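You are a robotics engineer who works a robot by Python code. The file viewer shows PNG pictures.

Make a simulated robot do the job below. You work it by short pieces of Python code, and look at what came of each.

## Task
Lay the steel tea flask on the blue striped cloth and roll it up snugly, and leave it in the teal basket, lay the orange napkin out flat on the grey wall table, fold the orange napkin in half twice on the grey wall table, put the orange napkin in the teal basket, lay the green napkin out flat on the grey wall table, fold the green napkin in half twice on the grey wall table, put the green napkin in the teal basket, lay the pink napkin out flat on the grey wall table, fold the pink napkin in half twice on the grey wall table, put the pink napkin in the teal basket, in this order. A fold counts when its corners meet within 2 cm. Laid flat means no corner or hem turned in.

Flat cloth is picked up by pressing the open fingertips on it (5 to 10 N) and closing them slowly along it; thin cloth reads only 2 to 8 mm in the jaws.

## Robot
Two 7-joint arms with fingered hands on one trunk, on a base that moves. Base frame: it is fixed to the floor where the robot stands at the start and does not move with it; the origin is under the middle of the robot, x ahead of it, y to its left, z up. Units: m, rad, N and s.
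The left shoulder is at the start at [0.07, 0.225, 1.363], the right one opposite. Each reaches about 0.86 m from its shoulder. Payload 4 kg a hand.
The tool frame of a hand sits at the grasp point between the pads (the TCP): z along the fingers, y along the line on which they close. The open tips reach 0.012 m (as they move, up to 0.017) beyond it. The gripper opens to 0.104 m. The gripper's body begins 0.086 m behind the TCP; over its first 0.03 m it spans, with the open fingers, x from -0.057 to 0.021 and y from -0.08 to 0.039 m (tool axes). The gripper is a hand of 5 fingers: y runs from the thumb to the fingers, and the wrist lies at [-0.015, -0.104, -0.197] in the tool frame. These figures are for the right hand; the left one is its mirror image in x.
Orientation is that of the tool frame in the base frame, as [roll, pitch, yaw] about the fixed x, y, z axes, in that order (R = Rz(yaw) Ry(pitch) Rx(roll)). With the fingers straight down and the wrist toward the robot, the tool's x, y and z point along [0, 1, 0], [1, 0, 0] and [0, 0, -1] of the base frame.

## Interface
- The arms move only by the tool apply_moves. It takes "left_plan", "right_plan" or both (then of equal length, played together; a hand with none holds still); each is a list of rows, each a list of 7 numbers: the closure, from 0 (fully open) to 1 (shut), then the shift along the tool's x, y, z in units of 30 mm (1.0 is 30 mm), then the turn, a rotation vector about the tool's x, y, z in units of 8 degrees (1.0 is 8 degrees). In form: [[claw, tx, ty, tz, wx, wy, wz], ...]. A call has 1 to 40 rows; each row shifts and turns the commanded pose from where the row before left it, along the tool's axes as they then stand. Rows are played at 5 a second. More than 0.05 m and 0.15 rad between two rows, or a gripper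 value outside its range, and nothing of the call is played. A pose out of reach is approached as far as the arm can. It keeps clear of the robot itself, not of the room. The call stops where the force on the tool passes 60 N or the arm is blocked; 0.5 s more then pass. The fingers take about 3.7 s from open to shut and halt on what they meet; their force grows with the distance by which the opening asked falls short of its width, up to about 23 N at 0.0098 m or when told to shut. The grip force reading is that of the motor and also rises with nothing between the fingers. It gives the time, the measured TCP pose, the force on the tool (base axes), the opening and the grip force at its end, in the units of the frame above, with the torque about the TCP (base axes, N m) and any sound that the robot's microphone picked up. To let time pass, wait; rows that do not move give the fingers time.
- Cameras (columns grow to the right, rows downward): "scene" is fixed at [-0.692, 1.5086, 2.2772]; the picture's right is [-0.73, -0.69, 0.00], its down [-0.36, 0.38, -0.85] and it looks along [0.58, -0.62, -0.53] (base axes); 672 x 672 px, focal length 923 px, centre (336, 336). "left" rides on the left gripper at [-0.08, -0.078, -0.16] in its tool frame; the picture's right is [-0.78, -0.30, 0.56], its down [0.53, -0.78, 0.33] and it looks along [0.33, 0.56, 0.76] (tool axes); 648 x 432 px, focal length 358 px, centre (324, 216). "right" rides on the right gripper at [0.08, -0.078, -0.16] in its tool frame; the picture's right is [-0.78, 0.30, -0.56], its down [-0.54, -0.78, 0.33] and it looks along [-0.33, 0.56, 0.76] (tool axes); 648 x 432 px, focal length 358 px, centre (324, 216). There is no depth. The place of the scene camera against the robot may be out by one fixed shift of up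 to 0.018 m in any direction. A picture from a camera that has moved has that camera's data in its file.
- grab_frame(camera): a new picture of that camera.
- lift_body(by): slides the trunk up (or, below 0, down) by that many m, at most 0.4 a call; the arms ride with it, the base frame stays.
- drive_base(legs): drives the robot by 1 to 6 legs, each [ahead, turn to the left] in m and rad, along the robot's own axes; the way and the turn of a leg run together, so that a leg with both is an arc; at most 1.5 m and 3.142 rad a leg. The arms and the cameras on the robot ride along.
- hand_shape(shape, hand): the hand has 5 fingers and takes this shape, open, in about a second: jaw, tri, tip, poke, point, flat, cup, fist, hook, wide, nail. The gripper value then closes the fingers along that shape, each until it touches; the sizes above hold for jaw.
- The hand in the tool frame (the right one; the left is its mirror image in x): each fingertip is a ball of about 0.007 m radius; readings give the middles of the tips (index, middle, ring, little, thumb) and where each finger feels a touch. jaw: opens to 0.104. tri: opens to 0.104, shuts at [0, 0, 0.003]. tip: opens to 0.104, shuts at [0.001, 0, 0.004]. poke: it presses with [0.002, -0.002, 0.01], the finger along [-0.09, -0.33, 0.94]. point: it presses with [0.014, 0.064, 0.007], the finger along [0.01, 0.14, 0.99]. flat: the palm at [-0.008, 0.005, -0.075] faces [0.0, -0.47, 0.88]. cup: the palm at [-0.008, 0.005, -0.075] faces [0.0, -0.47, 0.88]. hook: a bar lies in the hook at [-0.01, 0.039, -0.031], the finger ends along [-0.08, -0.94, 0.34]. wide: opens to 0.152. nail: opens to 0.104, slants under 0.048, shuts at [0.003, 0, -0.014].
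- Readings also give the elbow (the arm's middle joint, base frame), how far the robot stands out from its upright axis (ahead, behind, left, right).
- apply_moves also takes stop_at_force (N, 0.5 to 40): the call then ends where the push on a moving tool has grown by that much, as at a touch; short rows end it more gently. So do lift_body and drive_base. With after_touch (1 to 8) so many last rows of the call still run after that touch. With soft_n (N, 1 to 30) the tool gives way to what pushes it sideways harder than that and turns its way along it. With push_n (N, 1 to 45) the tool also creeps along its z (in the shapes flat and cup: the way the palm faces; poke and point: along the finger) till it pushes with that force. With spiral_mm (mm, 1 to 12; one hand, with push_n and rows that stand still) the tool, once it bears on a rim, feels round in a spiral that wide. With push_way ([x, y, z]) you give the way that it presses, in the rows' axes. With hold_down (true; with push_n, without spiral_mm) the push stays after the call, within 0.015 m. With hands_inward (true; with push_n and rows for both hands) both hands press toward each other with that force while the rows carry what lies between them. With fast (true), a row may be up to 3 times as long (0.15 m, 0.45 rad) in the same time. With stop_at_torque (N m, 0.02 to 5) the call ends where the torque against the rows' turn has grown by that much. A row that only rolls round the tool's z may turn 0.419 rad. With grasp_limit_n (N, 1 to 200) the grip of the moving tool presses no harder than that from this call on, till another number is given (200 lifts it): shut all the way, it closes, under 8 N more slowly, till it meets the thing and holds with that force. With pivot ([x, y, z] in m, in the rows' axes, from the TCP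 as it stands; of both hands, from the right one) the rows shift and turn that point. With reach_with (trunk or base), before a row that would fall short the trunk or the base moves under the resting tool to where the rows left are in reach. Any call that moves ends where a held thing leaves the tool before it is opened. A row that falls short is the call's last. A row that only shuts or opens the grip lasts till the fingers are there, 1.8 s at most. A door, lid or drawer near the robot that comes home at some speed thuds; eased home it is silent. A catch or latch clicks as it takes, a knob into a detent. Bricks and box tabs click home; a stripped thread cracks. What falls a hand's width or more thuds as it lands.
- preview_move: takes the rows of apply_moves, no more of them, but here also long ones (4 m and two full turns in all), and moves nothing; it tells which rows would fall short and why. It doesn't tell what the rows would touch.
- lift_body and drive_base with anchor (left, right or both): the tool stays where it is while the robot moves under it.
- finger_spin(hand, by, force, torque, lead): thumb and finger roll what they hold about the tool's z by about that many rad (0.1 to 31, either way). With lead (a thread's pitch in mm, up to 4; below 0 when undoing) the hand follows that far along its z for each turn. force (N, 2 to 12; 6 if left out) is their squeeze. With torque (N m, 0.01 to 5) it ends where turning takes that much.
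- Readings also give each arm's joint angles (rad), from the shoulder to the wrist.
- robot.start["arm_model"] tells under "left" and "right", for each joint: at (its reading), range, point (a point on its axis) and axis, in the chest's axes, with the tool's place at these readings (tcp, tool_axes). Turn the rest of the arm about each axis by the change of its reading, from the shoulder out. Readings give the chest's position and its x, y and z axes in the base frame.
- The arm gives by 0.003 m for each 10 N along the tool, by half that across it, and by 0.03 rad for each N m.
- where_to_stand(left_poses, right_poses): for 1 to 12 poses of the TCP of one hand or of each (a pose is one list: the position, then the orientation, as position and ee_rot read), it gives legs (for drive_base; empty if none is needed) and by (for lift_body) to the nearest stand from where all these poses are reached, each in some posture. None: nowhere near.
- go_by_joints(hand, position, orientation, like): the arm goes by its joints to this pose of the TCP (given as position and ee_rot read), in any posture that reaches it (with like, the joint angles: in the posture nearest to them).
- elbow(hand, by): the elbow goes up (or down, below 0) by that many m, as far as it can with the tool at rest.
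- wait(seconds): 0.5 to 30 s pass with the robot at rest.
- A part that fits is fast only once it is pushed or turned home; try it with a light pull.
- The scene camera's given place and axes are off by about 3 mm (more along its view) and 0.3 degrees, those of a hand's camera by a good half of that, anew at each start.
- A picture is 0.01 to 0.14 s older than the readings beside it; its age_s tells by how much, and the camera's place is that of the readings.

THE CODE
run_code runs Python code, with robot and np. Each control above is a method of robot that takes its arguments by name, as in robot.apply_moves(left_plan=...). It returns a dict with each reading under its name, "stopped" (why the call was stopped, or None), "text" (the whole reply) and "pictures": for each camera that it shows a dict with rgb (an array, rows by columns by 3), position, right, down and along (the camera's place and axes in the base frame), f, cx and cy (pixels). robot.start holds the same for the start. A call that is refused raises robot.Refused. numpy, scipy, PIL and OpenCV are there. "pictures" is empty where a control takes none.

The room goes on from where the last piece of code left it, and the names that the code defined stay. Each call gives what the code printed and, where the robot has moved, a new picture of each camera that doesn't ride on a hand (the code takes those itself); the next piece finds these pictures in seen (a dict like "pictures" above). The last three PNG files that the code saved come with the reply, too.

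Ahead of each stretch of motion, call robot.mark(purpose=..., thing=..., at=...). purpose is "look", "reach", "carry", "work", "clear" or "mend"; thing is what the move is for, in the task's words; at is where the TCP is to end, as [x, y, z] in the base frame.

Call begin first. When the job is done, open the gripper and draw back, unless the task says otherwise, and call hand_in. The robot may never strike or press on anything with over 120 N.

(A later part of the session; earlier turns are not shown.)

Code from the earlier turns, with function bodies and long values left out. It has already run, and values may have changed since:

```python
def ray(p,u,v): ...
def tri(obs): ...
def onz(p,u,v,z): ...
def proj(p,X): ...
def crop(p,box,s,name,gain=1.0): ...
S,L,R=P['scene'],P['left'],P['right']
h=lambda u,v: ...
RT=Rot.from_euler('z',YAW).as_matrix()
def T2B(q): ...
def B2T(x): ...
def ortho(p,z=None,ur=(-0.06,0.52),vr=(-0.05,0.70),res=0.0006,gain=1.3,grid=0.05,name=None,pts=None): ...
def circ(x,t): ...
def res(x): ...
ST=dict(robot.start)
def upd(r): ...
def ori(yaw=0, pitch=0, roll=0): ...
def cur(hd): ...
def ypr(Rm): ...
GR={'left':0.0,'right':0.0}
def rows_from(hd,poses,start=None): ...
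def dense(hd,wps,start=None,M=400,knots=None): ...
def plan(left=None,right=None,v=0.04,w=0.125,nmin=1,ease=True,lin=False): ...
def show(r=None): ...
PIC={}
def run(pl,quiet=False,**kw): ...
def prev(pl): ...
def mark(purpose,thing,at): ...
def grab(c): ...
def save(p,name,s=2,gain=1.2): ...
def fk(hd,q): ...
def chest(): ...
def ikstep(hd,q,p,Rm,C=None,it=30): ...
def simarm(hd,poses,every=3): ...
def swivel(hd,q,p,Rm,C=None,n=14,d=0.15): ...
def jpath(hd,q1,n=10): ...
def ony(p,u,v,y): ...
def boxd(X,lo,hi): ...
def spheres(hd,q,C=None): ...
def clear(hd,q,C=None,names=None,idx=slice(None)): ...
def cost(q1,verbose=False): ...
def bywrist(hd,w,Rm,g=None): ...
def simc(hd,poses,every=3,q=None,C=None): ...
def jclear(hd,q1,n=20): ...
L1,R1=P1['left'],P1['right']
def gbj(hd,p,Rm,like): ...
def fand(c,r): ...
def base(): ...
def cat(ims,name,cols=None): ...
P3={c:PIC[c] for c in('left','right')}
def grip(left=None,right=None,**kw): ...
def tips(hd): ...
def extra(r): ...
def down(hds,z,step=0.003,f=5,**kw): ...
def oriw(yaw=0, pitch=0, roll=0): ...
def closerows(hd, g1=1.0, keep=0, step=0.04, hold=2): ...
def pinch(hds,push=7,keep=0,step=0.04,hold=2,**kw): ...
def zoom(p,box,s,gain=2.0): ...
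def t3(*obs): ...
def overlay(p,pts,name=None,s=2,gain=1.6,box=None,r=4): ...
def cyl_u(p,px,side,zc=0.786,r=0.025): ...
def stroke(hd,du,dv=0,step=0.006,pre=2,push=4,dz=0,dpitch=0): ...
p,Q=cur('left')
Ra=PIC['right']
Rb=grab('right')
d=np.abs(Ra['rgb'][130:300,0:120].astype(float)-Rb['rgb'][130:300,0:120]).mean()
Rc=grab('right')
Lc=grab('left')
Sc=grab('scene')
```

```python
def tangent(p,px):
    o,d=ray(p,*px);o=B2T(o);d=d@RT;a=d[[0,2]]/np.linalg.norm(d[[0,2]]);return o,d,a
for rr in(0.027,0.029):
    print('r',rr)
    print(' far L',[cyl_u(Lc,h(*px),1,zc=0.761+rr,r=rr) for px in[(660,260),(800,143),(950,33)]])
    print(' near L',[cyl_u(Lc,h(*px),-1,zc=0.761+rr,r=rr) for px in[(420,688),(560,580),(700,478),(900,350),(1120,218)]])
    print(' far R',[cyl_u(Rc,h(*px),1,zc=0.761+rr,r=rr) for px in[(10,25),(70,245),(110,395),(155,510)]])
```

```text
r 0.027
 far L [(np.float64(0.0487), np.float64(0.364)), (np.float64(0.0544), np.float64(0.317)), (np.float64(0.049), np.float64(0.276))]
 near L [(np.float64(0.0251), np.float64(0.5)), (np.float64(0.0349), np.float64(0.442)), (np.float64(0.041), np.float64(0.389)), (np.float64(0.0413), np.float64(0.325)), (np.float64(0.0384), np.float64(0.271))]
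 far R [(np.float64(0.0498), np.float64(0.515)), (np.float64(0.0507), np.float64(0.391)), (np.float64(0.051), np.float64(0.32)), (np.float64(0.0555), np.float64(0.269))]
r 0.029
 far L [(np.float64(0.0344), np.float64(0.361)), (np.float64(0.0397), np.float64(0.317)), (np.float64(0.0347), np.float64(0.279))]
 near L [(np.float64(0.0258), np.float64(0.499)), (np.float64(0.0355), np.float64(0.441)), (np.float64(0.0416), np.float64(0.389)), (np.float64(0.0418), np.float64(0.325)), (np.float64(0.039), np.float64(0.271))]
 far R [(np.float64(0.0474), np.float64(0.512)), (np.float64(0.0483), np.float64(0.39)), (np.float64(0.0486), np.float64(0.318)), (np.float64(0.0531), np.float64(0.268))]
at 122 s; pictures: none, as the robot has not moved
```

```python
p,Q=cur('left')
pl=plan(left=[(p+[0.005,0,0.035],ori(0,24)),([0.035,0.392,0.835],ori(0,10)),([0.046,0.389,0.852],ori(0,0))],v=0.035)
simc('left',pl['left'],0)
if prev(pl):
    mark('reach','blue striped cloth with the steel tea flask',[0.046,0.389,0.783])
    r=run(pl,quiet=True)
    r=upd(robot.hand_shape(shape='jaw',hand='left'));GR['left']=0;show()
    save(grab('left'),'l.png',gain=1.3)
    ortho(PIC['left'],z=0.788,ur=(-0.04,0.2),vr=(0.22,0.58),res=0.0005,gain=1.3,grid=0.02,name='o.png')
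```

```text
left min clear {'wall': 0.339, 'back': 0.337, 'shelf': 0.188, 'basket': 0.212, 'table': 0.032, 'fan': 0.302}
6 rows: ['every row is in reach']
left p [0.0461 0.3887 0.8517] ypr [ 0.1 -0.3  0.1] w 0.0961 gf 0.0 F [-0.5 -0.4 -1.5] elb [-0.252  0.578  0.883] q [-0.014, 0.098, -0.71, 2.279, -0.339, -1.689, 0.578]
right p [0.1502 0.1695 0.9499] ypr [45.  10.3 -0.1] w 0.0503 gf 0.1 F [ 0.5 -2.6  2.6] elb [-0.133 -0.177  1.094] q [0.667, 1.107, -0.829, 2.189, 1.068, -0.88, 0.197]
stopped None clock 124.8 chest [-0.3266  0.3319  1.2124]
at 126 s; pictures: scene, l.png, o.png
```

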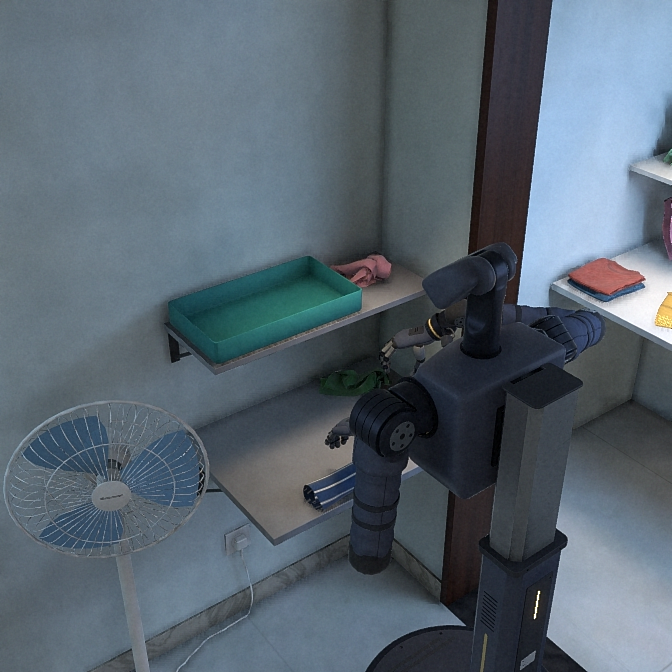

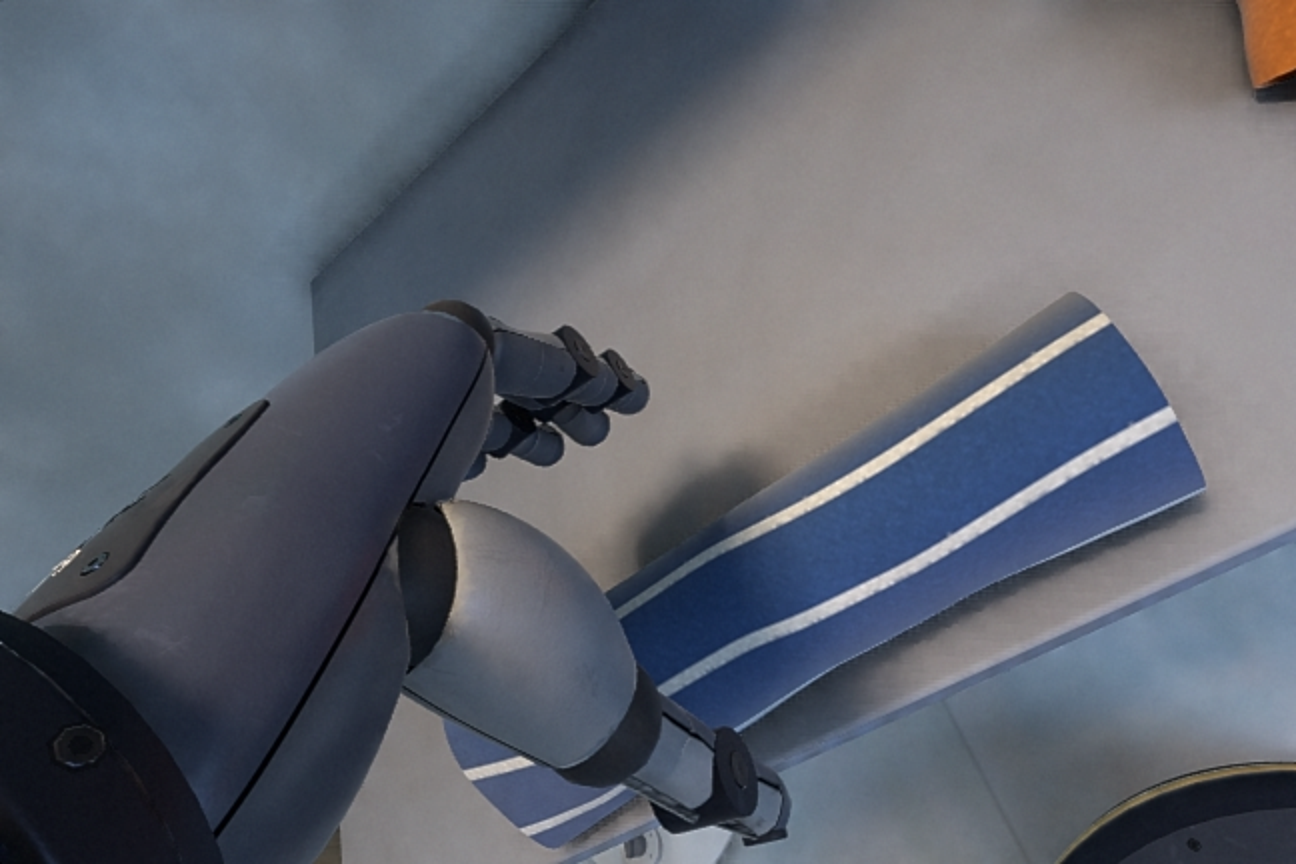

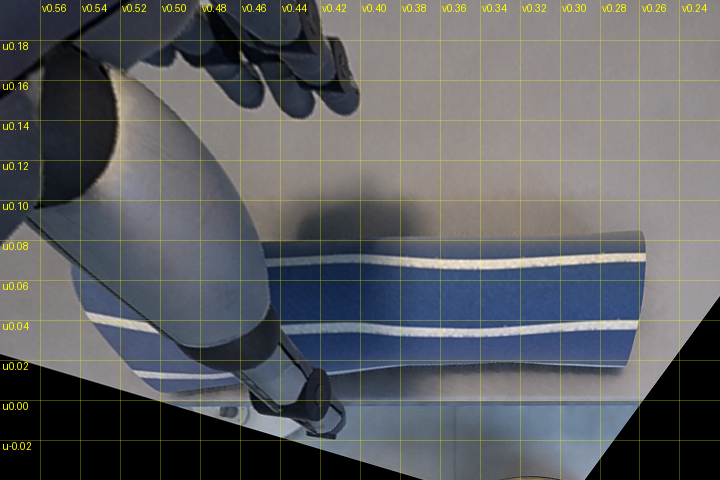

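```python
pl=plan(left=[([0.046,0.389,0.783],ori(2,0),0.15)],v=0.02)
r=run(pl,quiet=True)
r=grip(left=[0.3,0.42,0.52,0.62,0.62]);extra(r)
save(grab('left'),'l.png',gain=1.3)
def simf(hd,poses,q=None,C=None):
    q=ST[hd+'_joint angles'] if q is None else q;m=9
    for p,Rm,g in poses:
        q,e,pts=ikstep(hd,q,p,Rm,C);c,rr,_,_=spheres(hd,q,C);m=min(m,fand(c,rr))
    print('fan',round(m,3))
pl=plan(left=[([0.052,0.392,0.83],ori(2,3)),([0.11,0.42,0.98],ori(0,14)),([0.135,0.45,1.14],ori(0,26)),([0.19,0.475,1.245],ori(0,30)),([0.33,0.49,1.245],ori(0,24)),([0.385,0.492,1.20],ori(0,16))],v=0.04)
simc('left',pl['left'],2);simf('left',pl['left']);prev(pl)
```

```text
left p [0.0462 0.3887 0.7832] ypr [ 2.1  0.3 -0.3] w 0.0473 gf 19.4 F [-0.4 -0.3 -0.8] elb [-0.257  0.622  0.888] q [-0.024, 0.236, -0.805, 2.128, -0.333, -1.492, 0.815]
right p [0.1503 0.1695 0.9499] ypr [45.  10.3 -0.1] w 0.0503 gf 0.1 F [ 1.9 -1.7  2.4] elb [-0.133 -0.177  1.094] q [0.667, 1.107, -0.829, 2.189, 1.068, -0.88, 0.197]
stopped None clock 131.3 chest [-0.3265  0.3319  1.2123]
['left_mean force: [-0.13, -0.26, -0.34]', 'left_ft_torque: [-0.02, -0.16, -0.2]', 'left_shape: jaw', 'left_fingertips: [[-0.0056, 0.0335, 0.0041], [0.0113, 0.0338, 0.003], [0.0279, 0.0336, 0.0001], [0.0426, 0.0302, -0.0122], [-0.0006, -0.0319, 0.0032]]', 'left_touch: [-, -, -, -, [-0.0013, -0.0236, 0.0013]]', 'right_mean force: [1.51, -1.97, 1.69]', 'right_ft_torque: [-0.23, 0.73, 0.42]', 'right_shape: jaw', 'right_fingertips: [[0.0056, 0.0326, 0.004], [-0.011, 0.0331, 0.0044], [-0.0279, 0.0327, 0.0013], [-0.043, 0.0359, -0.0118], [-0.001, -0.0339, 0.0032]]']
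0 tcp [0.048 0.39  0.803] elb [-0.255  0.619  0.887] [ 0.    0.23 -0.79  2.16 -0.32 -1.54  0.79] 0.0 {'table': 0.031}
2 tcp [0.068 0.399 0.879] elb [-0.221  0.611  0.889] [ 0.1   0.2  -0.77  2.31 -0.31 -1.69  0.7 ] 0.0 {}
4 tcp [0.1   0.414 0.95 ] elb [-0.171  0.603  0.9  ] [ 0.26  0.17 -0.69  2.38 -0.24 -1.8   0.6 ] 0.0 {}
6 tcp [0.118 0.428 1.026] elb [-0.117  0.592  0.921] [ 0.43  0.13 -0.61  2.44 -0.19 -1.93  0.51] 0.0 {'shelf': 0.039, 'basket': 0.05}
8 tcp [0.128 0.443 1.104] elb [-0.069  0.553  0.949] [ 0.59 -0.01 -0.48  2.48 -0.21 -2.01  0.32] 0.0174 {'shelf': 0.031, 'basket': 0.029}
10 tcp [0.146 0.458 1.179] elb [-0.051  0.43   0.999] [ 0.72 -0.4  -0.21  2.41 -0.49 -2.01 -0.19] 0.0079 {'basket': 0.034}
12 tcp [0.186 0.474 1.244] elb [-0.004  0.434  1.058] [ 0.97 -0.4  -0.06  2.24 -0.43 -2.01 -0.23] 0.0065 {}
14 tcp [0.264 0.485 1.245] elb [0.011 0.447 1.077] [ 1.05 -0.37  0.06  1.95 -0.36 -1.85 -0.2 ] 0.0 {'basket': 0.037}
16 tcp [0.343 0.491 1.242] elb [0.031 0.465 1.111] [ 1.18 -0.32  0.14  1.59 -0.31 -1.69 -0.15] 0.0 {'back': 0.052, 'basket': 0.035}
18 tcp [0.385 0.492 1.2  ] elb [0.037 0.476 1.12 ] [ 1.21 -0.29  0.18  1.35 -0.3  -1.6  -0.12] 0.0 {'back': 0.008, 'shelf': 0.061, 'basket': -0.001}
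left min clear {'wall': 0.337, 'back': 0.008, 'shelf': 0.029, 'basket': -0.001, 'table': 0.031, 'fan': 0.16}
fan 0.192
19 rows: ['every row is in reach']
at 133 s; pictures: scene, l.png
```

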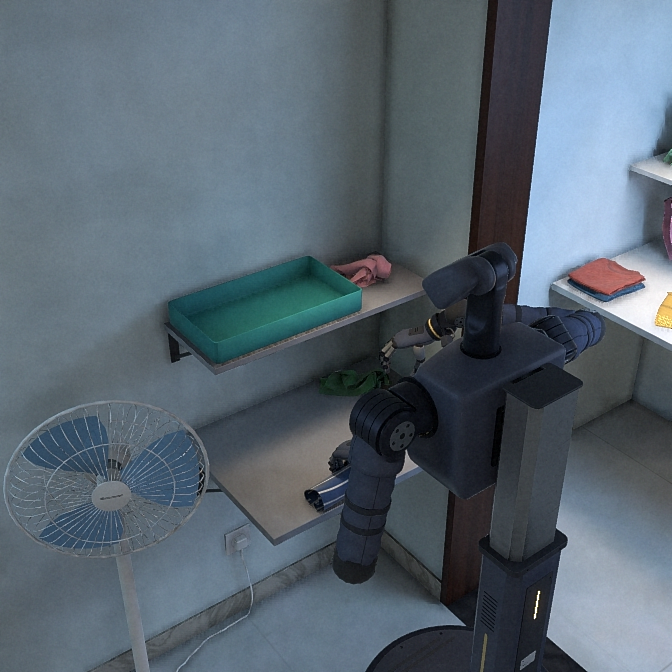

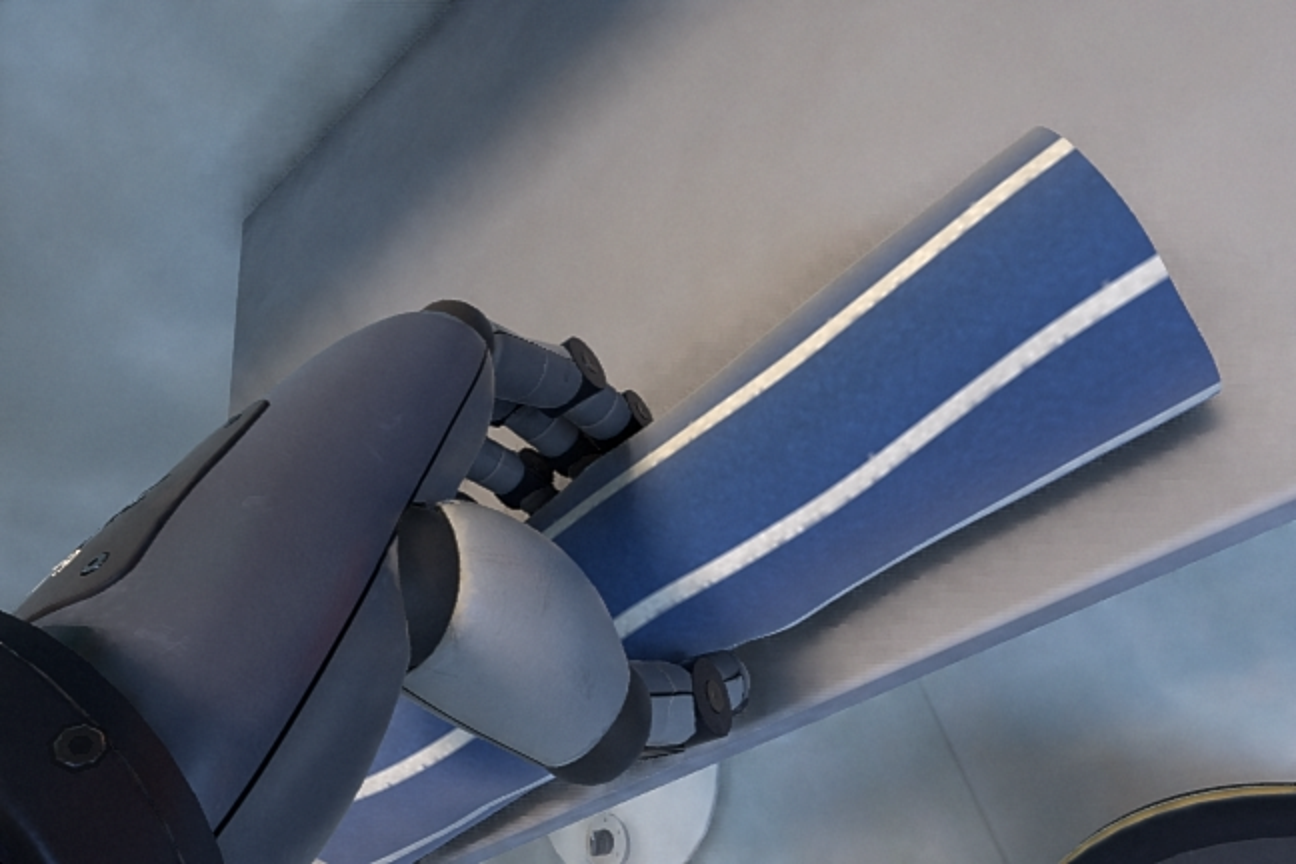

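```python
cp,cR=chest()
for dz in(0.04,0.08,0.12,0.15):print(dz,clear('right',ST['right_joint angles'],(cp+[0,0,dz],cR)))
sv=dict(ST);dz=0.14
ST['left_position']=np.array(sv['left_position'])+[0,0,dz]
W=[([0.10,0.42,1.02],ori(0,14)),([0.135,0.45,1.15],ori(0,26)),([0.19,0.475,1.24],ori(0,30)),([0.32,0.49,1.24],ori(0,24)),([0.38,0.492,1.195],ori(0,16))]
pl=plan(left=W,v=0.04);C2=(cp+[0,0,dz],cR)
simc('left',pl['left'],2,C=C2);simf('left',pl['left'],C=C2)
ST.update(sv)
```

```text
0.04 {'wall': 0.046, 'back': 0.239, 'shelf': 0.018, 'basket': 0.055, 'table': 0.208, 'fan': 0.548}
0.08 {'wall': 0.046, 'back': 0.239, 'shelf': 0.003, 'basket': 0.035, 'table': 0.248, 'fan': 0.548}
0.12 {'wall': 0.046, 'back': 0.239, 'shelf': -0.004, 'basket': 0.031, 'table': 0.288, 'fan': 0.548}
0.15 {'wall': 0.046, 'back': 0.239, 'shelf': 0.007, 'basket': 0.031, 'table': 0.318, 'fan': 0.548}
0 tcp [0.057 0.394 0.938] elb [-0.254  0.625  1.028] [ 0.01  0.24 -0.78  2.14 -0.32 -1.49  0.8 ] 0.0 {}
2 tcp [0.093 0.415 1.002] elb [-0.23   0.64   1.034] [ 0.08  0.29 -0.74  2.26 -0.31 -1.5   0.74] 0.0 {'shelf': 0.062, 'basket': 0.078}
4 tcp [0.115 0.433 1.073] elb [-0.2    0.646  1.041] [ 0.17  0.3  -0.69  2.37 -0.28 -1.56  0.68] 0.0 {'shelf': 0.037, 'basket': 0.047}
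6 tcp [0.133 0.449 1.146] elb [-0.159  0.644  1.052] [ 0.3   0.29 -0.62  2.46 -0.23 -1.64  0.61] 0.0 {'shelf': 0.058, 'basket': 0.029}
8 tcp [0.162 0.465 1.215] elb [-0.098  0.634  1.079] [ 0.51  0.25 -0.5   2.44 -0.09 -1.76  0.52] 0.0 {'basket': 0.06}
10 tcp [0.225 0.481 1.24 ] elb [-0.062  0.634  1.106] [ 0.64  0.24 -0.41  2.24  0.03 -1.69  0.46] 0.0 {'basket': 0.056}
12 tcp [0.302 0.489 1.24 ] elb [-0.03   0.626  1.134] [ 0.77  0.21 -0.38  1.93  0.1  -1.56  0.41] 0.0 {'basket': 0.031}
14 tcp [0.367 0.492 1.209] elb [-0.004  0.612  1.163] [ 0.89  0.17 -0.38  1.58  0.15 -1.45  0.36] 0.0 {'back': 0.027, 'shelf': 0.069, 'basket': 0.007}
15 tcp [0.38  0.492 1.195] elb [-0.     0.608  1.167] [ 0.91  0.15 -0.38  1.49  0.16 -1.42  0.35] 0.0 {'back': 0.013, 'shelf': 0.056, 'basket': -0.006}
left min clear {'wall': 0.34, 'back': 0.013, 'shelf': 0.035, 'basket': -0.006, 'table': 0.164, 'fan': 0.097}
fan 0.14
at 133 s; pictures: none, as the robot has not moved
```

```python
mark('carry','blue striped cloth with the steel tea flask',[0.398,0.492,1.14])
r=upd(robot.lift_body(by=0.14,anchor='right'));show();extra(r)
save(grab('left'),'l0.png',gain=1.3)
if abs(ST['left_width']-0.047)<0.004:
    pl=plan(left=[([0.10,0.42,1.02],ori(0,14)),([0.132,0.45,1.15],ori(0,26)),([0.19,0.475,1.242],ori(0,30)),([0.31,0.49,1.24],ori(0,22)),([0.365,0.492,1.20],ori(0,13))],v=0.04)
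    if prev(pl):
        r=run(pl);extra(r)
        save(grab('left'),'l.png',gain=1.3);crop(grab('scene'),(150,230,400,400),4,'s.png',1.5)
```

```text
left p [0.0459 0.3893 0.9228] ypr [ 2.1  0.3 -0.2] w 0.0475 gf 18.9 F [-8.9 -0.4 -4.9] elb [-0.258  0.623  1.028] q [-0.023, 0.239, -0.805, 2.128, -0.332, -1.494, 0.819]
right p [0.1503 0.1694 0.9493] ypr [45.1 10.2  0. ] w 0.0503 gf 0.1 F [ 0.1 -2.1  2. ] elb [-0.15  -0.156  1.183] q [0.452, 0.995, -0.951, 1.957, 0.852, -0.599, 0.108]
stopped None clock 136.3 chest [-0.3268  0.3319  1.352 ]
['left_ft_torque: [-0.14, -0.52, -0.25]', 'left_shape: jaw', 'left_fingertips: [[-0.0053, 0.034, 0.0045], [0.0112, 0.032, 0.0037], [0.0275, 0.0305, -0.0004], [0.042, 0.029, -0.0122], [-0.0005, -0.0322, 0.0023]]', 'left_touch: [-, -, -, -, [-0.0003, -0.0242, 0.0031]]', 'right_ft_torque: [-0.42, 0.27, 0.33]', 'right_shape: jaw', 'right_fingertips: [[0.0056, 0.0326, 0.004], [-0.011, 0.0331, 0.0044], [-0.0279, 0.0327, 0.0013], [-0.043, 0.0359, -0.0118], [-0.001, -0.0339, 0.0032]]']
15 rows: ['every row is in reach']
left p [0.3661 0.4922 1.1994] ypr [-0.1 12.5  0. ] w 0.0475 gf 18.5 F [-3.  -0.9 -4.6] elb [0.01  0.632 1.179] q [0.951, 0.229, -0.469, 1.546, 0.262, -1.513, 0.431]
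right p [0.1504 0.1701 0.9495] ypr [45.1 10.2  0. ] w 0.0503 gf 0.1 F [ 1.8 -2.3  1.4] elb [-0.15  -0.156  1.183] q [0.452, 0.995, -0.949, 1.957, 0.852, -0.6, 0.11]
stopped None clock 141.4 chest [-0.3264  0.3326  1.3521]
 err left [ 0.0011  0.0002 -0.0006] 0.5
['left_ft_torque: [-0.08, -0.55, -0.11]', 'left_shape: jaw', 'left_fingertips: [[-0.0059, 0.0341, 0.0036], [0.011, 0.0319, 0.0041], [0.027, 0.0298, 0.0001], [0.042, 0.029, -0.0122], [-0.0002, -0.0316, 0.0027]]', 'left_touch: [[-0.0077, 0.0284, 0.0046], -, -, -, -]', 'right_ft_torque: [-0.13, 0.48, 0.5]', 'right_shape: jaw', 'right_fingertips: [[0.0056, 0.0326, 0.004], [-0.011, 0.0331, 0.0044], [-0.0279, 0.0327, 0.0013], [-0.043, 0.0359, -0.0118], [-0.001, -0.0339, 0.0032]]']
at 143 s; pictures: scene, l0.png, l.png, s.png
```

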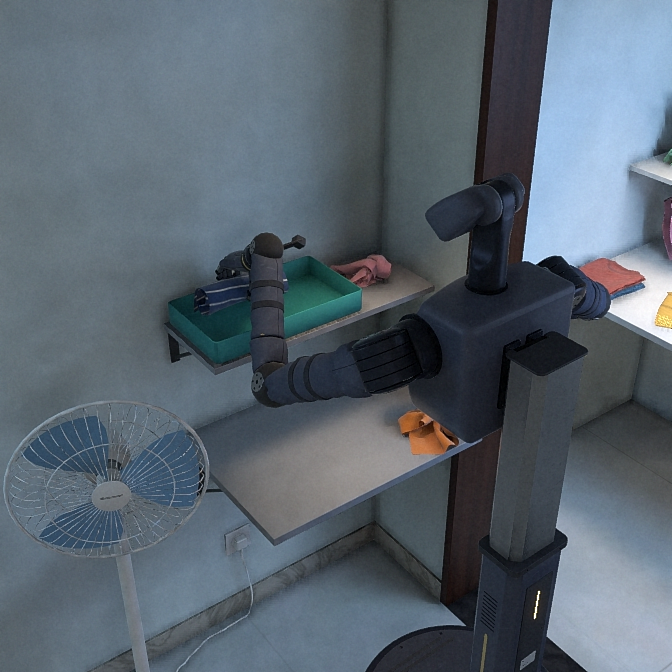

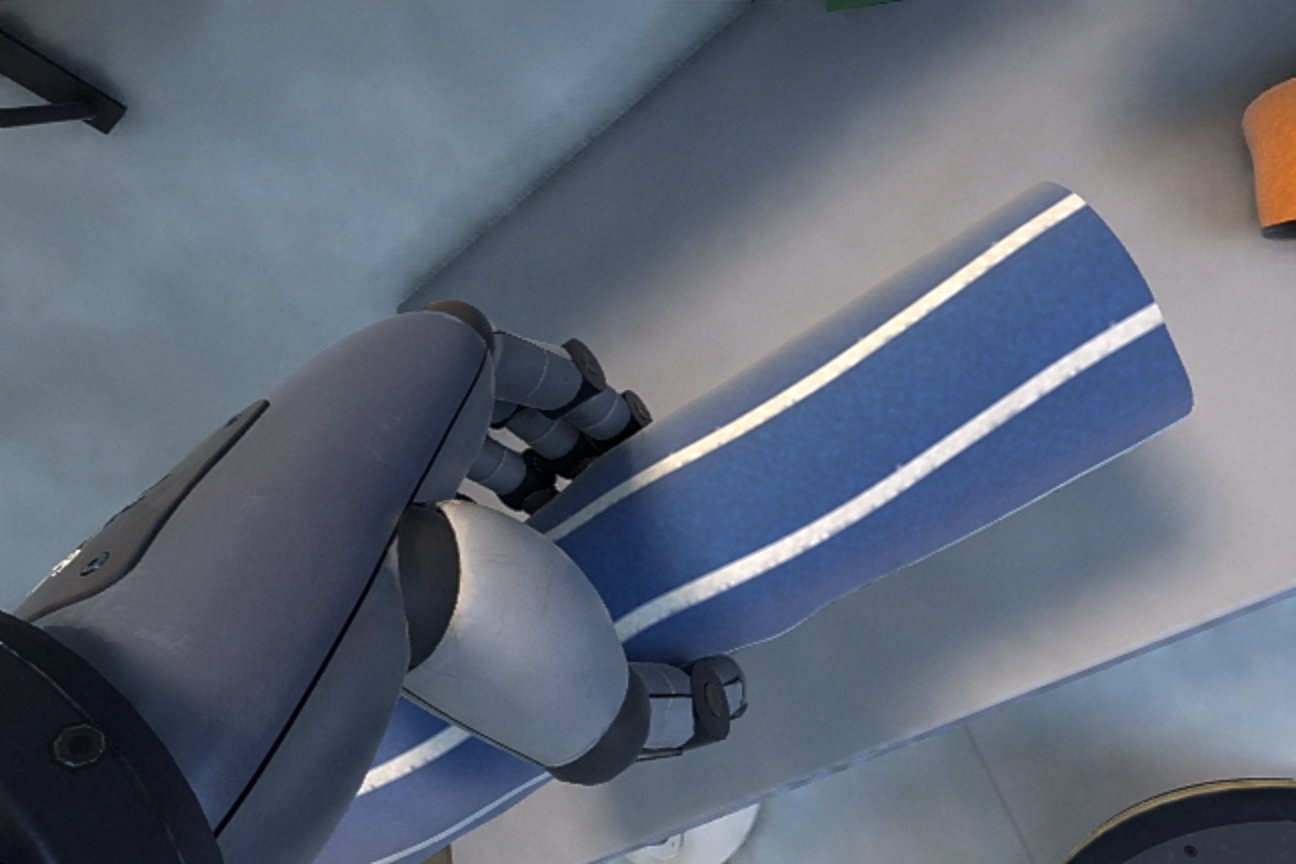

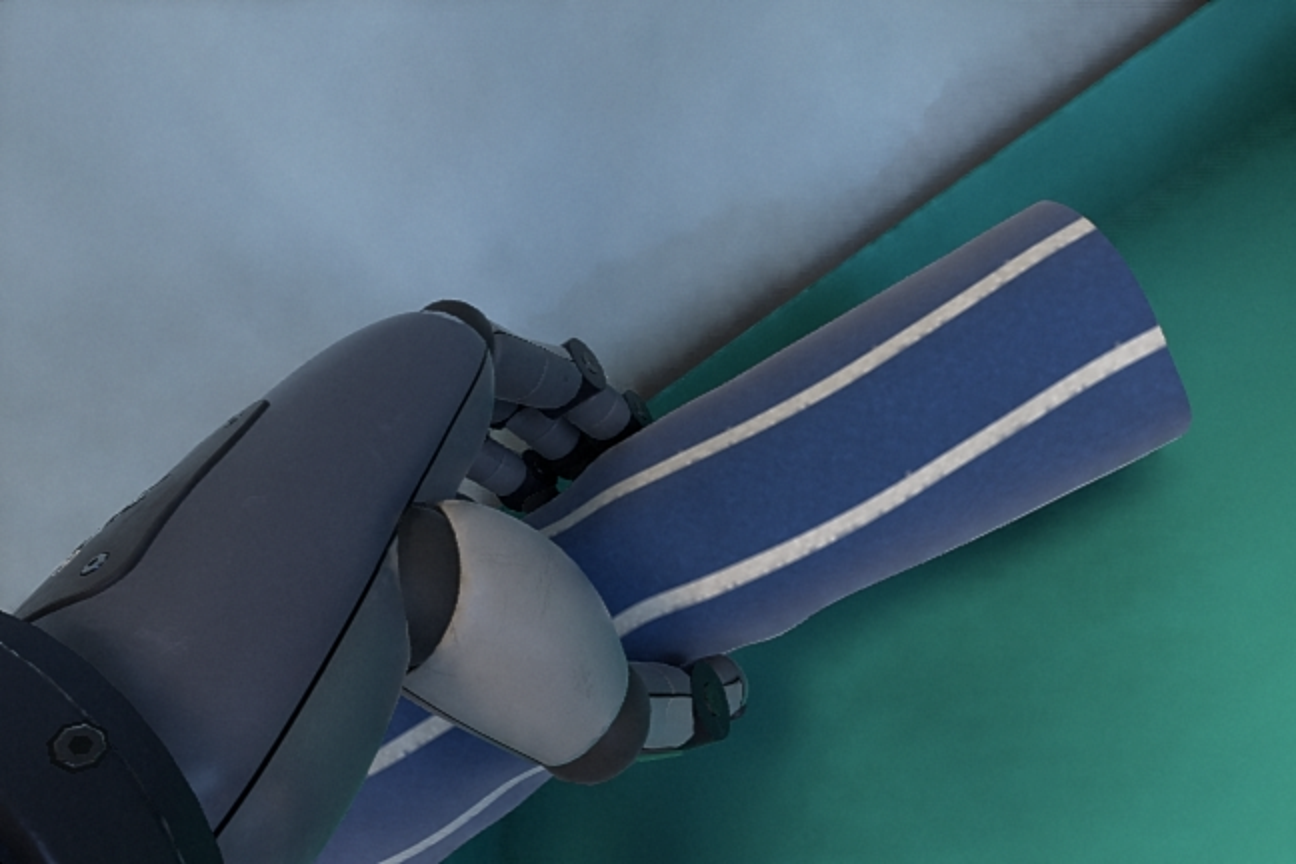

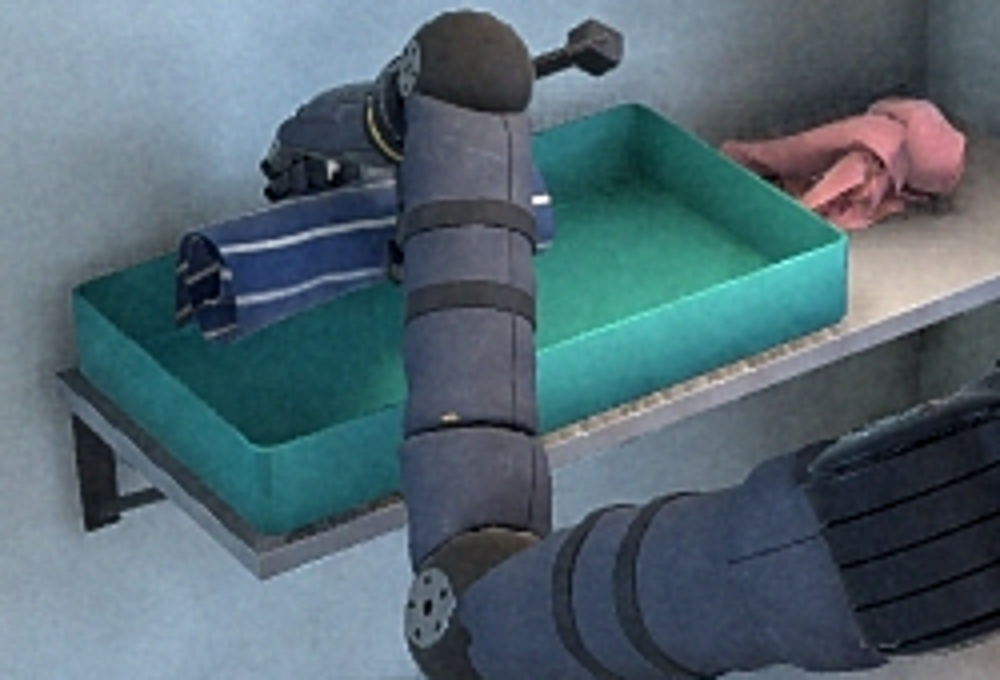

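```python
print('NL',t3((L,611,572),(L1,146,197)),'NR',t3((L,1248,338),(R,408,38),(R1,878,281)),'FR',t3((L,1064,66),(R1,1084,291)),'FL',t3((L,583,335),(L1,291,3)))
print('shelf NR top',t3((R,634,374),(S,868,571)), 'basket bottom NR',t3((R,385,105),(L1,1102,112)))
Lc=PIC['left'];Sc=PIC['scene']
ortho(L,z=1.169,ur=(0.18,0.5),vr=(0.18,0.7),res=0.0005,gain=1.3,grid=0.02,name='o.png')
p,Q=cur('left')
# silhouette of the roll against the tool axes
for px in[(660,420),(850,312),(1030,205)]:print('far',cyl_u(Lc,h(*px),1,zc=p[2]+0.003,r=0.028))
for px in[(480,825),(850,595),(1000,530),(1180,440)]:print('near',cyl_u(Lc,h(*px),-1,zc=p[2]+0.003,r=0.028))
print('left end',B2T(tri([(Sc,150+200/4,230+235/4),(Sc,150+200/4,230+235/4)])[0]) if 0 else '')
for px in[(205,235),(178,325),(215,340)]:
    o,d=ray(Sc,150+px[0]/4,230+px[1]/4);o=B2T(o);d=d@RT;print(o+d*(0.622-o[1])/d[1])
```

```text
NL (array([0.2337, 0.6409, 1.1702]), array([0.001, 0.001])) NR (array([0.2342, 0.231 , 1.1667]), array([0.0014, 0.001 , 0.0019])) FR (array([0.4591, 0.2302, 1.1692]), array([0.0005, 0.0005])) FL (array([0.4601, 0.641 , 1.1684]), array([0.0005, 0.0005]))
shelf NR top (array([0.2177, 0.0024, 1.1205]), array([0.0033, 0.0033])) basket bottom NR (array([0.2359, 0.2294, 1.112 ]), array([0.0007, 0.0007]))
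far (np.float64(0.37), np.float64(0.469))
far (np.float64(0.3633), np.float64(0.416))
far (np.float64(0.3594), np.float64(0.375))
near (np.float64(0.3545), np.float64(0.572))
near (np.float64(0.3638), np.float64(0.451))
near (np.float64(0.3609), np.float64(0.415))
near (np.float64(0.3602), np.float64(0.379))
left end 
[0.3164 0.622  1.2697]
[0.3617 0.622  1.1895]
[0.3155 0.622  1.2015]
at 143 s; pictures: o.png
```

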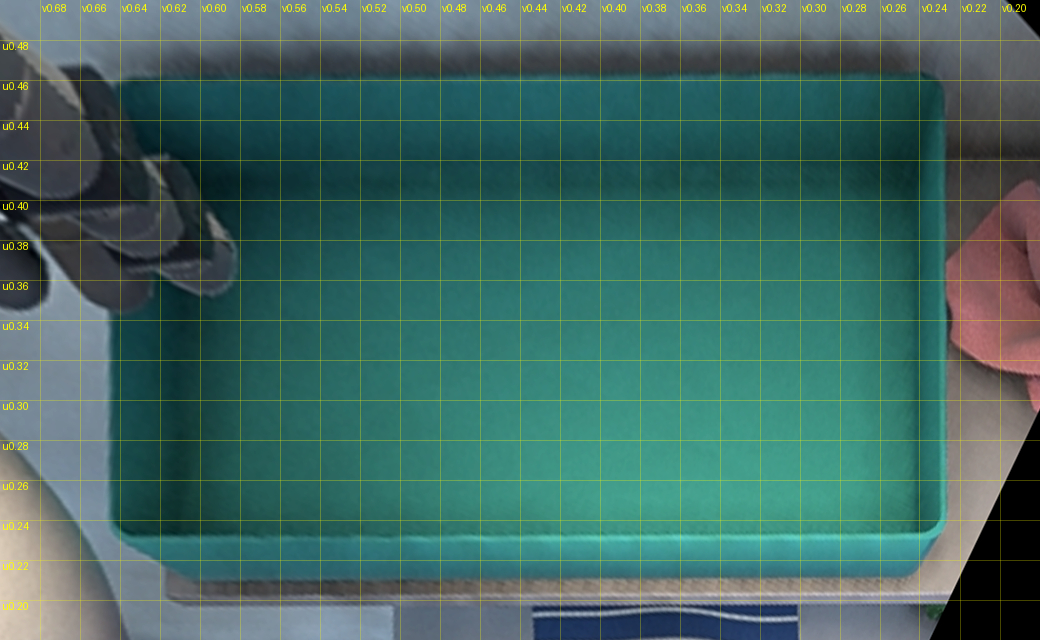

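```python
pl=plan(left=[([0.385,0.494,1.172],ori(1,6,-4)),([0.390,0.494,1.150],ori(1,2,-4))],v=0.015,w=0.06)
r=run(pl,quiet=True)
r=down('left',1.128,f=6);extra(r)
save(grab('left'),'l.png',gain=1.5);crop(grab('scene'),(150,230,400,400),4,'s.png',1.5)
```

```text
left p [0.3902 0.4934 1.1372] ypr [ 1.3  2.5 -4.2] w 0.0471 gf 17.9 F [0.8 0.6 0.7] elb [0.019 0.626 1.192] q [0.998, 0.213, -0.504, 1.258, 0.386, -1.422, 0.435]
right p [0.1501 0.1696 0.9497] ypr [45.1 10.2  0. ] w 0.0503 gf 0.1 F [ 0.7 -1.7  2. ] elb [-0.15  -0.156  1.184] q [0.452, 0.995, -0.951, 1.957, 0.852, -0.599, 0.108]
stopped stopped in row 8 (left hand): the force on the tool changed by as much as was asked; the commanded pose now lies on the row's line, as far along as the tool got clock 150.7 chest [-0.3269  0.332   1.3525]
 err left [0.0002 0.0011 0.0092] 0.2
['left_ft_torque: [-0.06, -0.08, -0.06]', 'left_shape: jaw', 'left_fingertips: [[-0.0059, 0.0341, 0.0036], [0.011, 0.0319, 0.0041], [0.0275, 0.0316, -0.0002], [0.042, 0.029, -0.0122], [-0.0009, -0.0314, 0.003]]', 'left_touch: [[-0.0071, 0.0267, 0.0018], -, -, -, -]', 'right_ft_torque: [-0.14, 0.39, 0.34]', 'right_shape: jaw', 'right_fingertips: [[0.0056, 0.0326, 0.004], [-0.011, 0.0331, 0.0044], [-0.0279, 0.0327, 0.0013], [-0.043, 0.0359, -0.0118], [-0.001, -0.0339, 0.0032]]', "stopped in row 8 (left hand): the force on the tool changed by as much as was asked; the commanded pose now lies on the row's line, as far along as the tool got"]
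at 153 s; pictures: scene, l.png, s.png
```

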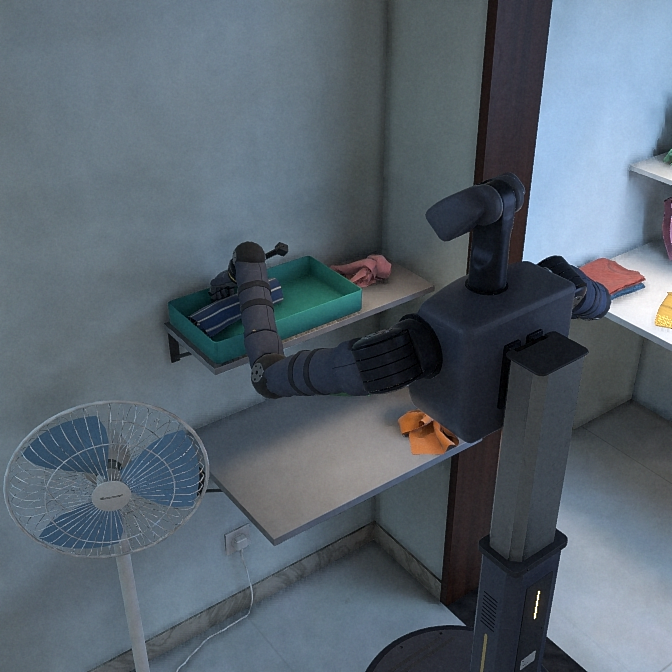

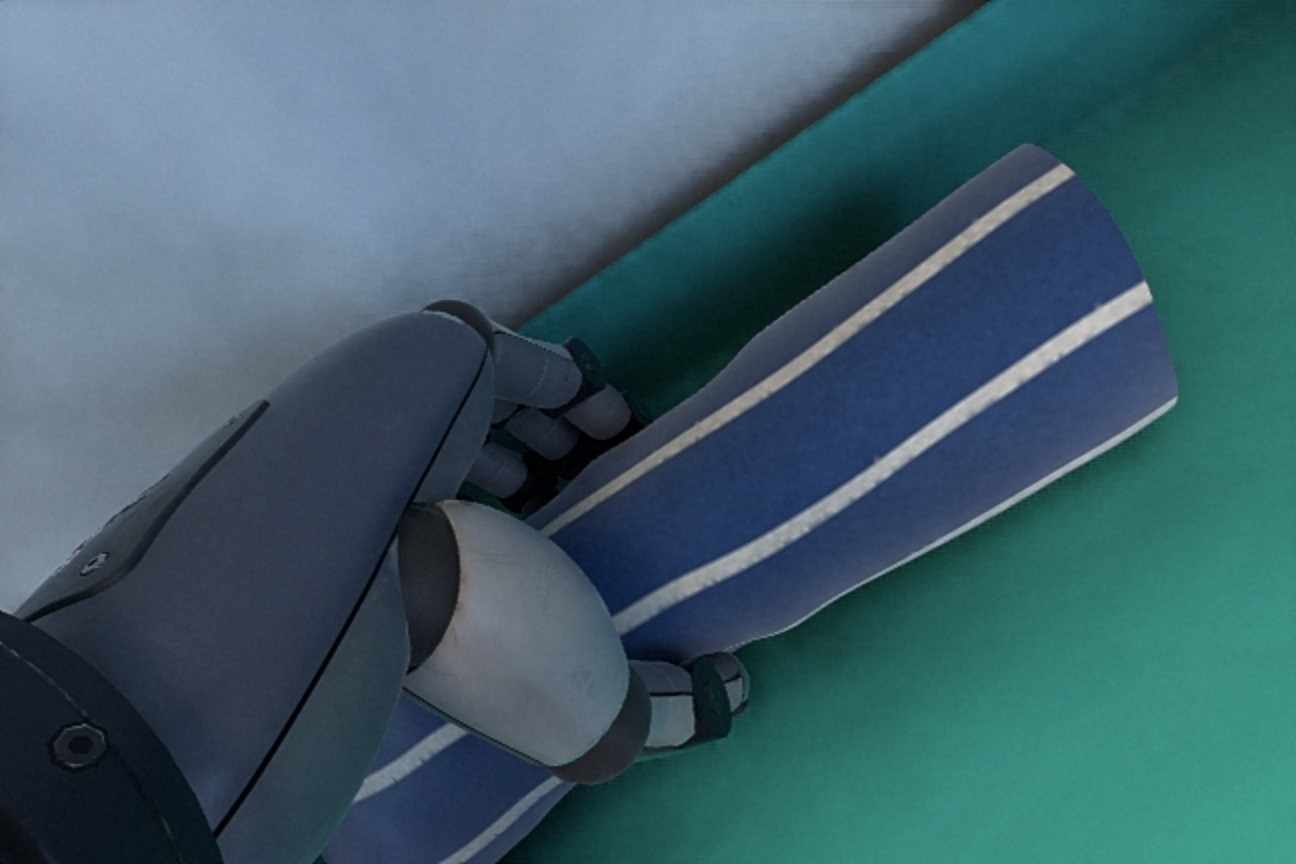

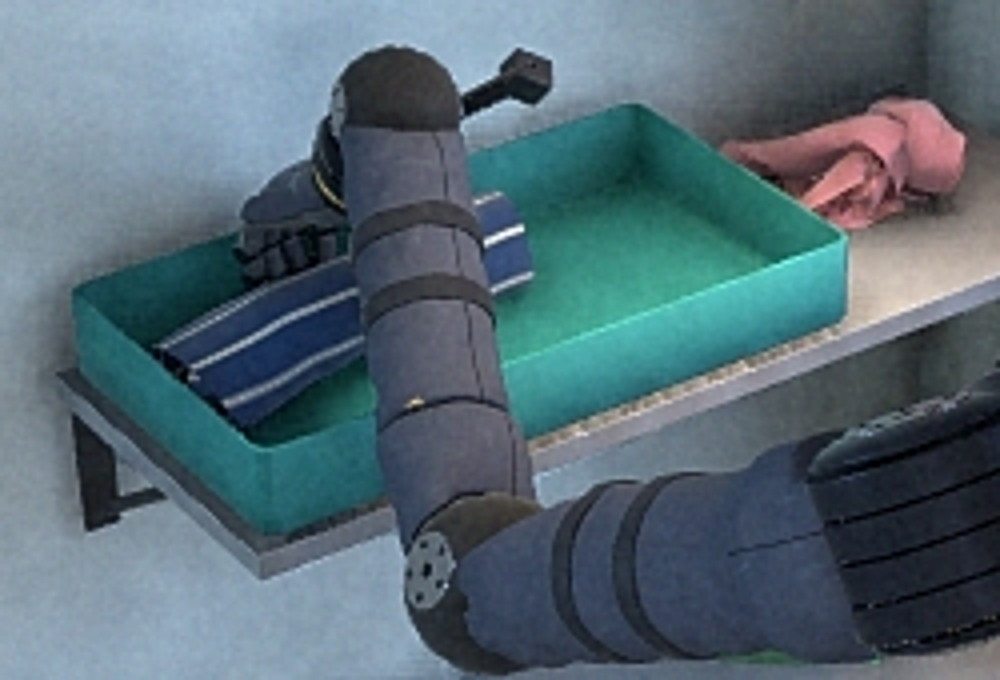

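```python
mark('clear','blue striped cloth with the steel tea flask',[0.36,0.49,1.22])
r=grip(left=[0.54,0.46,0.38,0.33])
p,Q=cur('left')
r=run(plan(left=[(p+[-0.002,0,0.03],Q),(p+[-0.015,0,0.075],ori(0,6))],v=0.02))
save(grab('left'),'l.png',gain=1.5);crop(grab('scene'),(150,230,400,400),4,'s.png',1.5)
```

```text
left p [0.3905 0.4932 1.1362] ypr [ 1.2  2.4 -4.1] w 0.0697 gf 0.1 F [0.7 0.4 0.5] elb [0.019 0.625 1.192] q [0.998, 0.211, -0.504, 1.257, 0.386, -1.422, 0.435]
right p [0.1504 0.1695 0.9498] ypr [45.1 10.2  0. ] w 0.0503 gf 0.2 F [ 1.8 -1.4  2.1] elb [-0.15  -0.156  1.184] q [0.452, 0.995, -0.951, 1.957, 0.852, -0.599, 0.108]
stopped None clock 154.6 chest [-0.3265  0.332   1.3526]
left p [0.3746 0.4928 1.2111] ypr [-0.2  5.8  0.3] w 0.0697 gf 0.0 F [ 0.8 -0.8 -1.1] elb [0.03  0.631 1.216] q [1.082, 0.227, -0.518, 1.389, 0.368, -1.576, 0.424]
right p [0.1504 0.1695 0.9498] ypr [45.1 10.2  0. ] w 0.0503 gf 0.2 F [ 1.8 -2.   1.8] elb [-0.15  -0.156  1.184] q [0.452, 0.995, -0.951, 1.957, 0.852, -0.599, 0.108]
stopped None clock 156.2 chest [-0.3266  0.332   1.3526]
 err left [-0.0009 -0.0004 -0.0001] 0.4
at 156 s; pictures: scene, l.png, s.png
```

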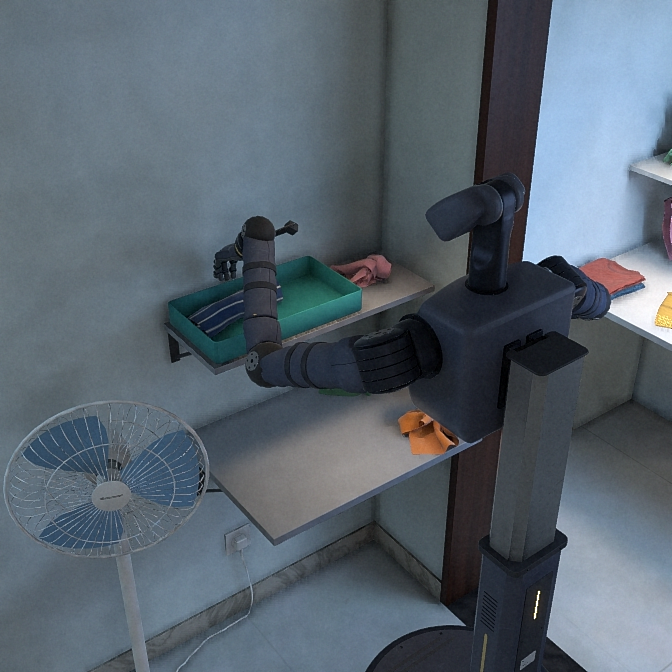

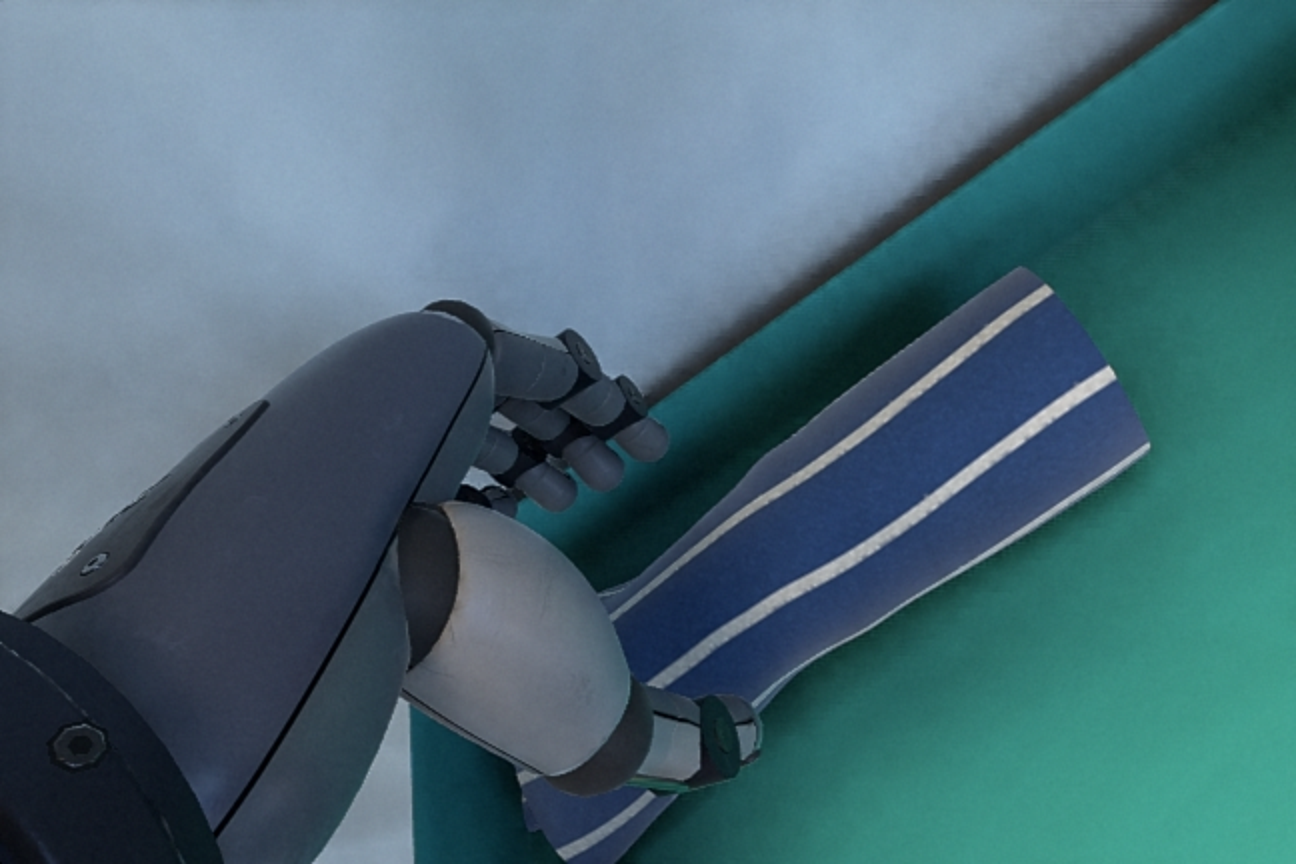

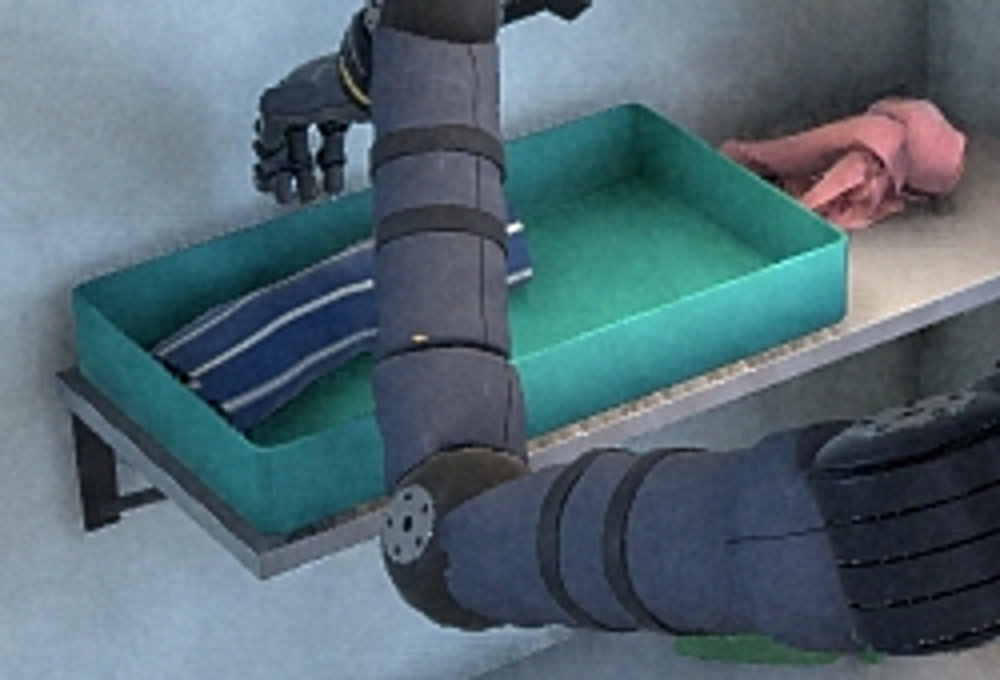

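```python
cat([zoom(R,(60,205,205,325),6,1.25),zoom(L1,(550,270,648,432),4.4,1.4),zoom(P3['right'],(85,315,290,432),4.2,1.2),zoom(grab('scene'),(392,400,472,465),10,1.3)],'z.png',2)
```

```text
at 156 s; pictures: z.png
```

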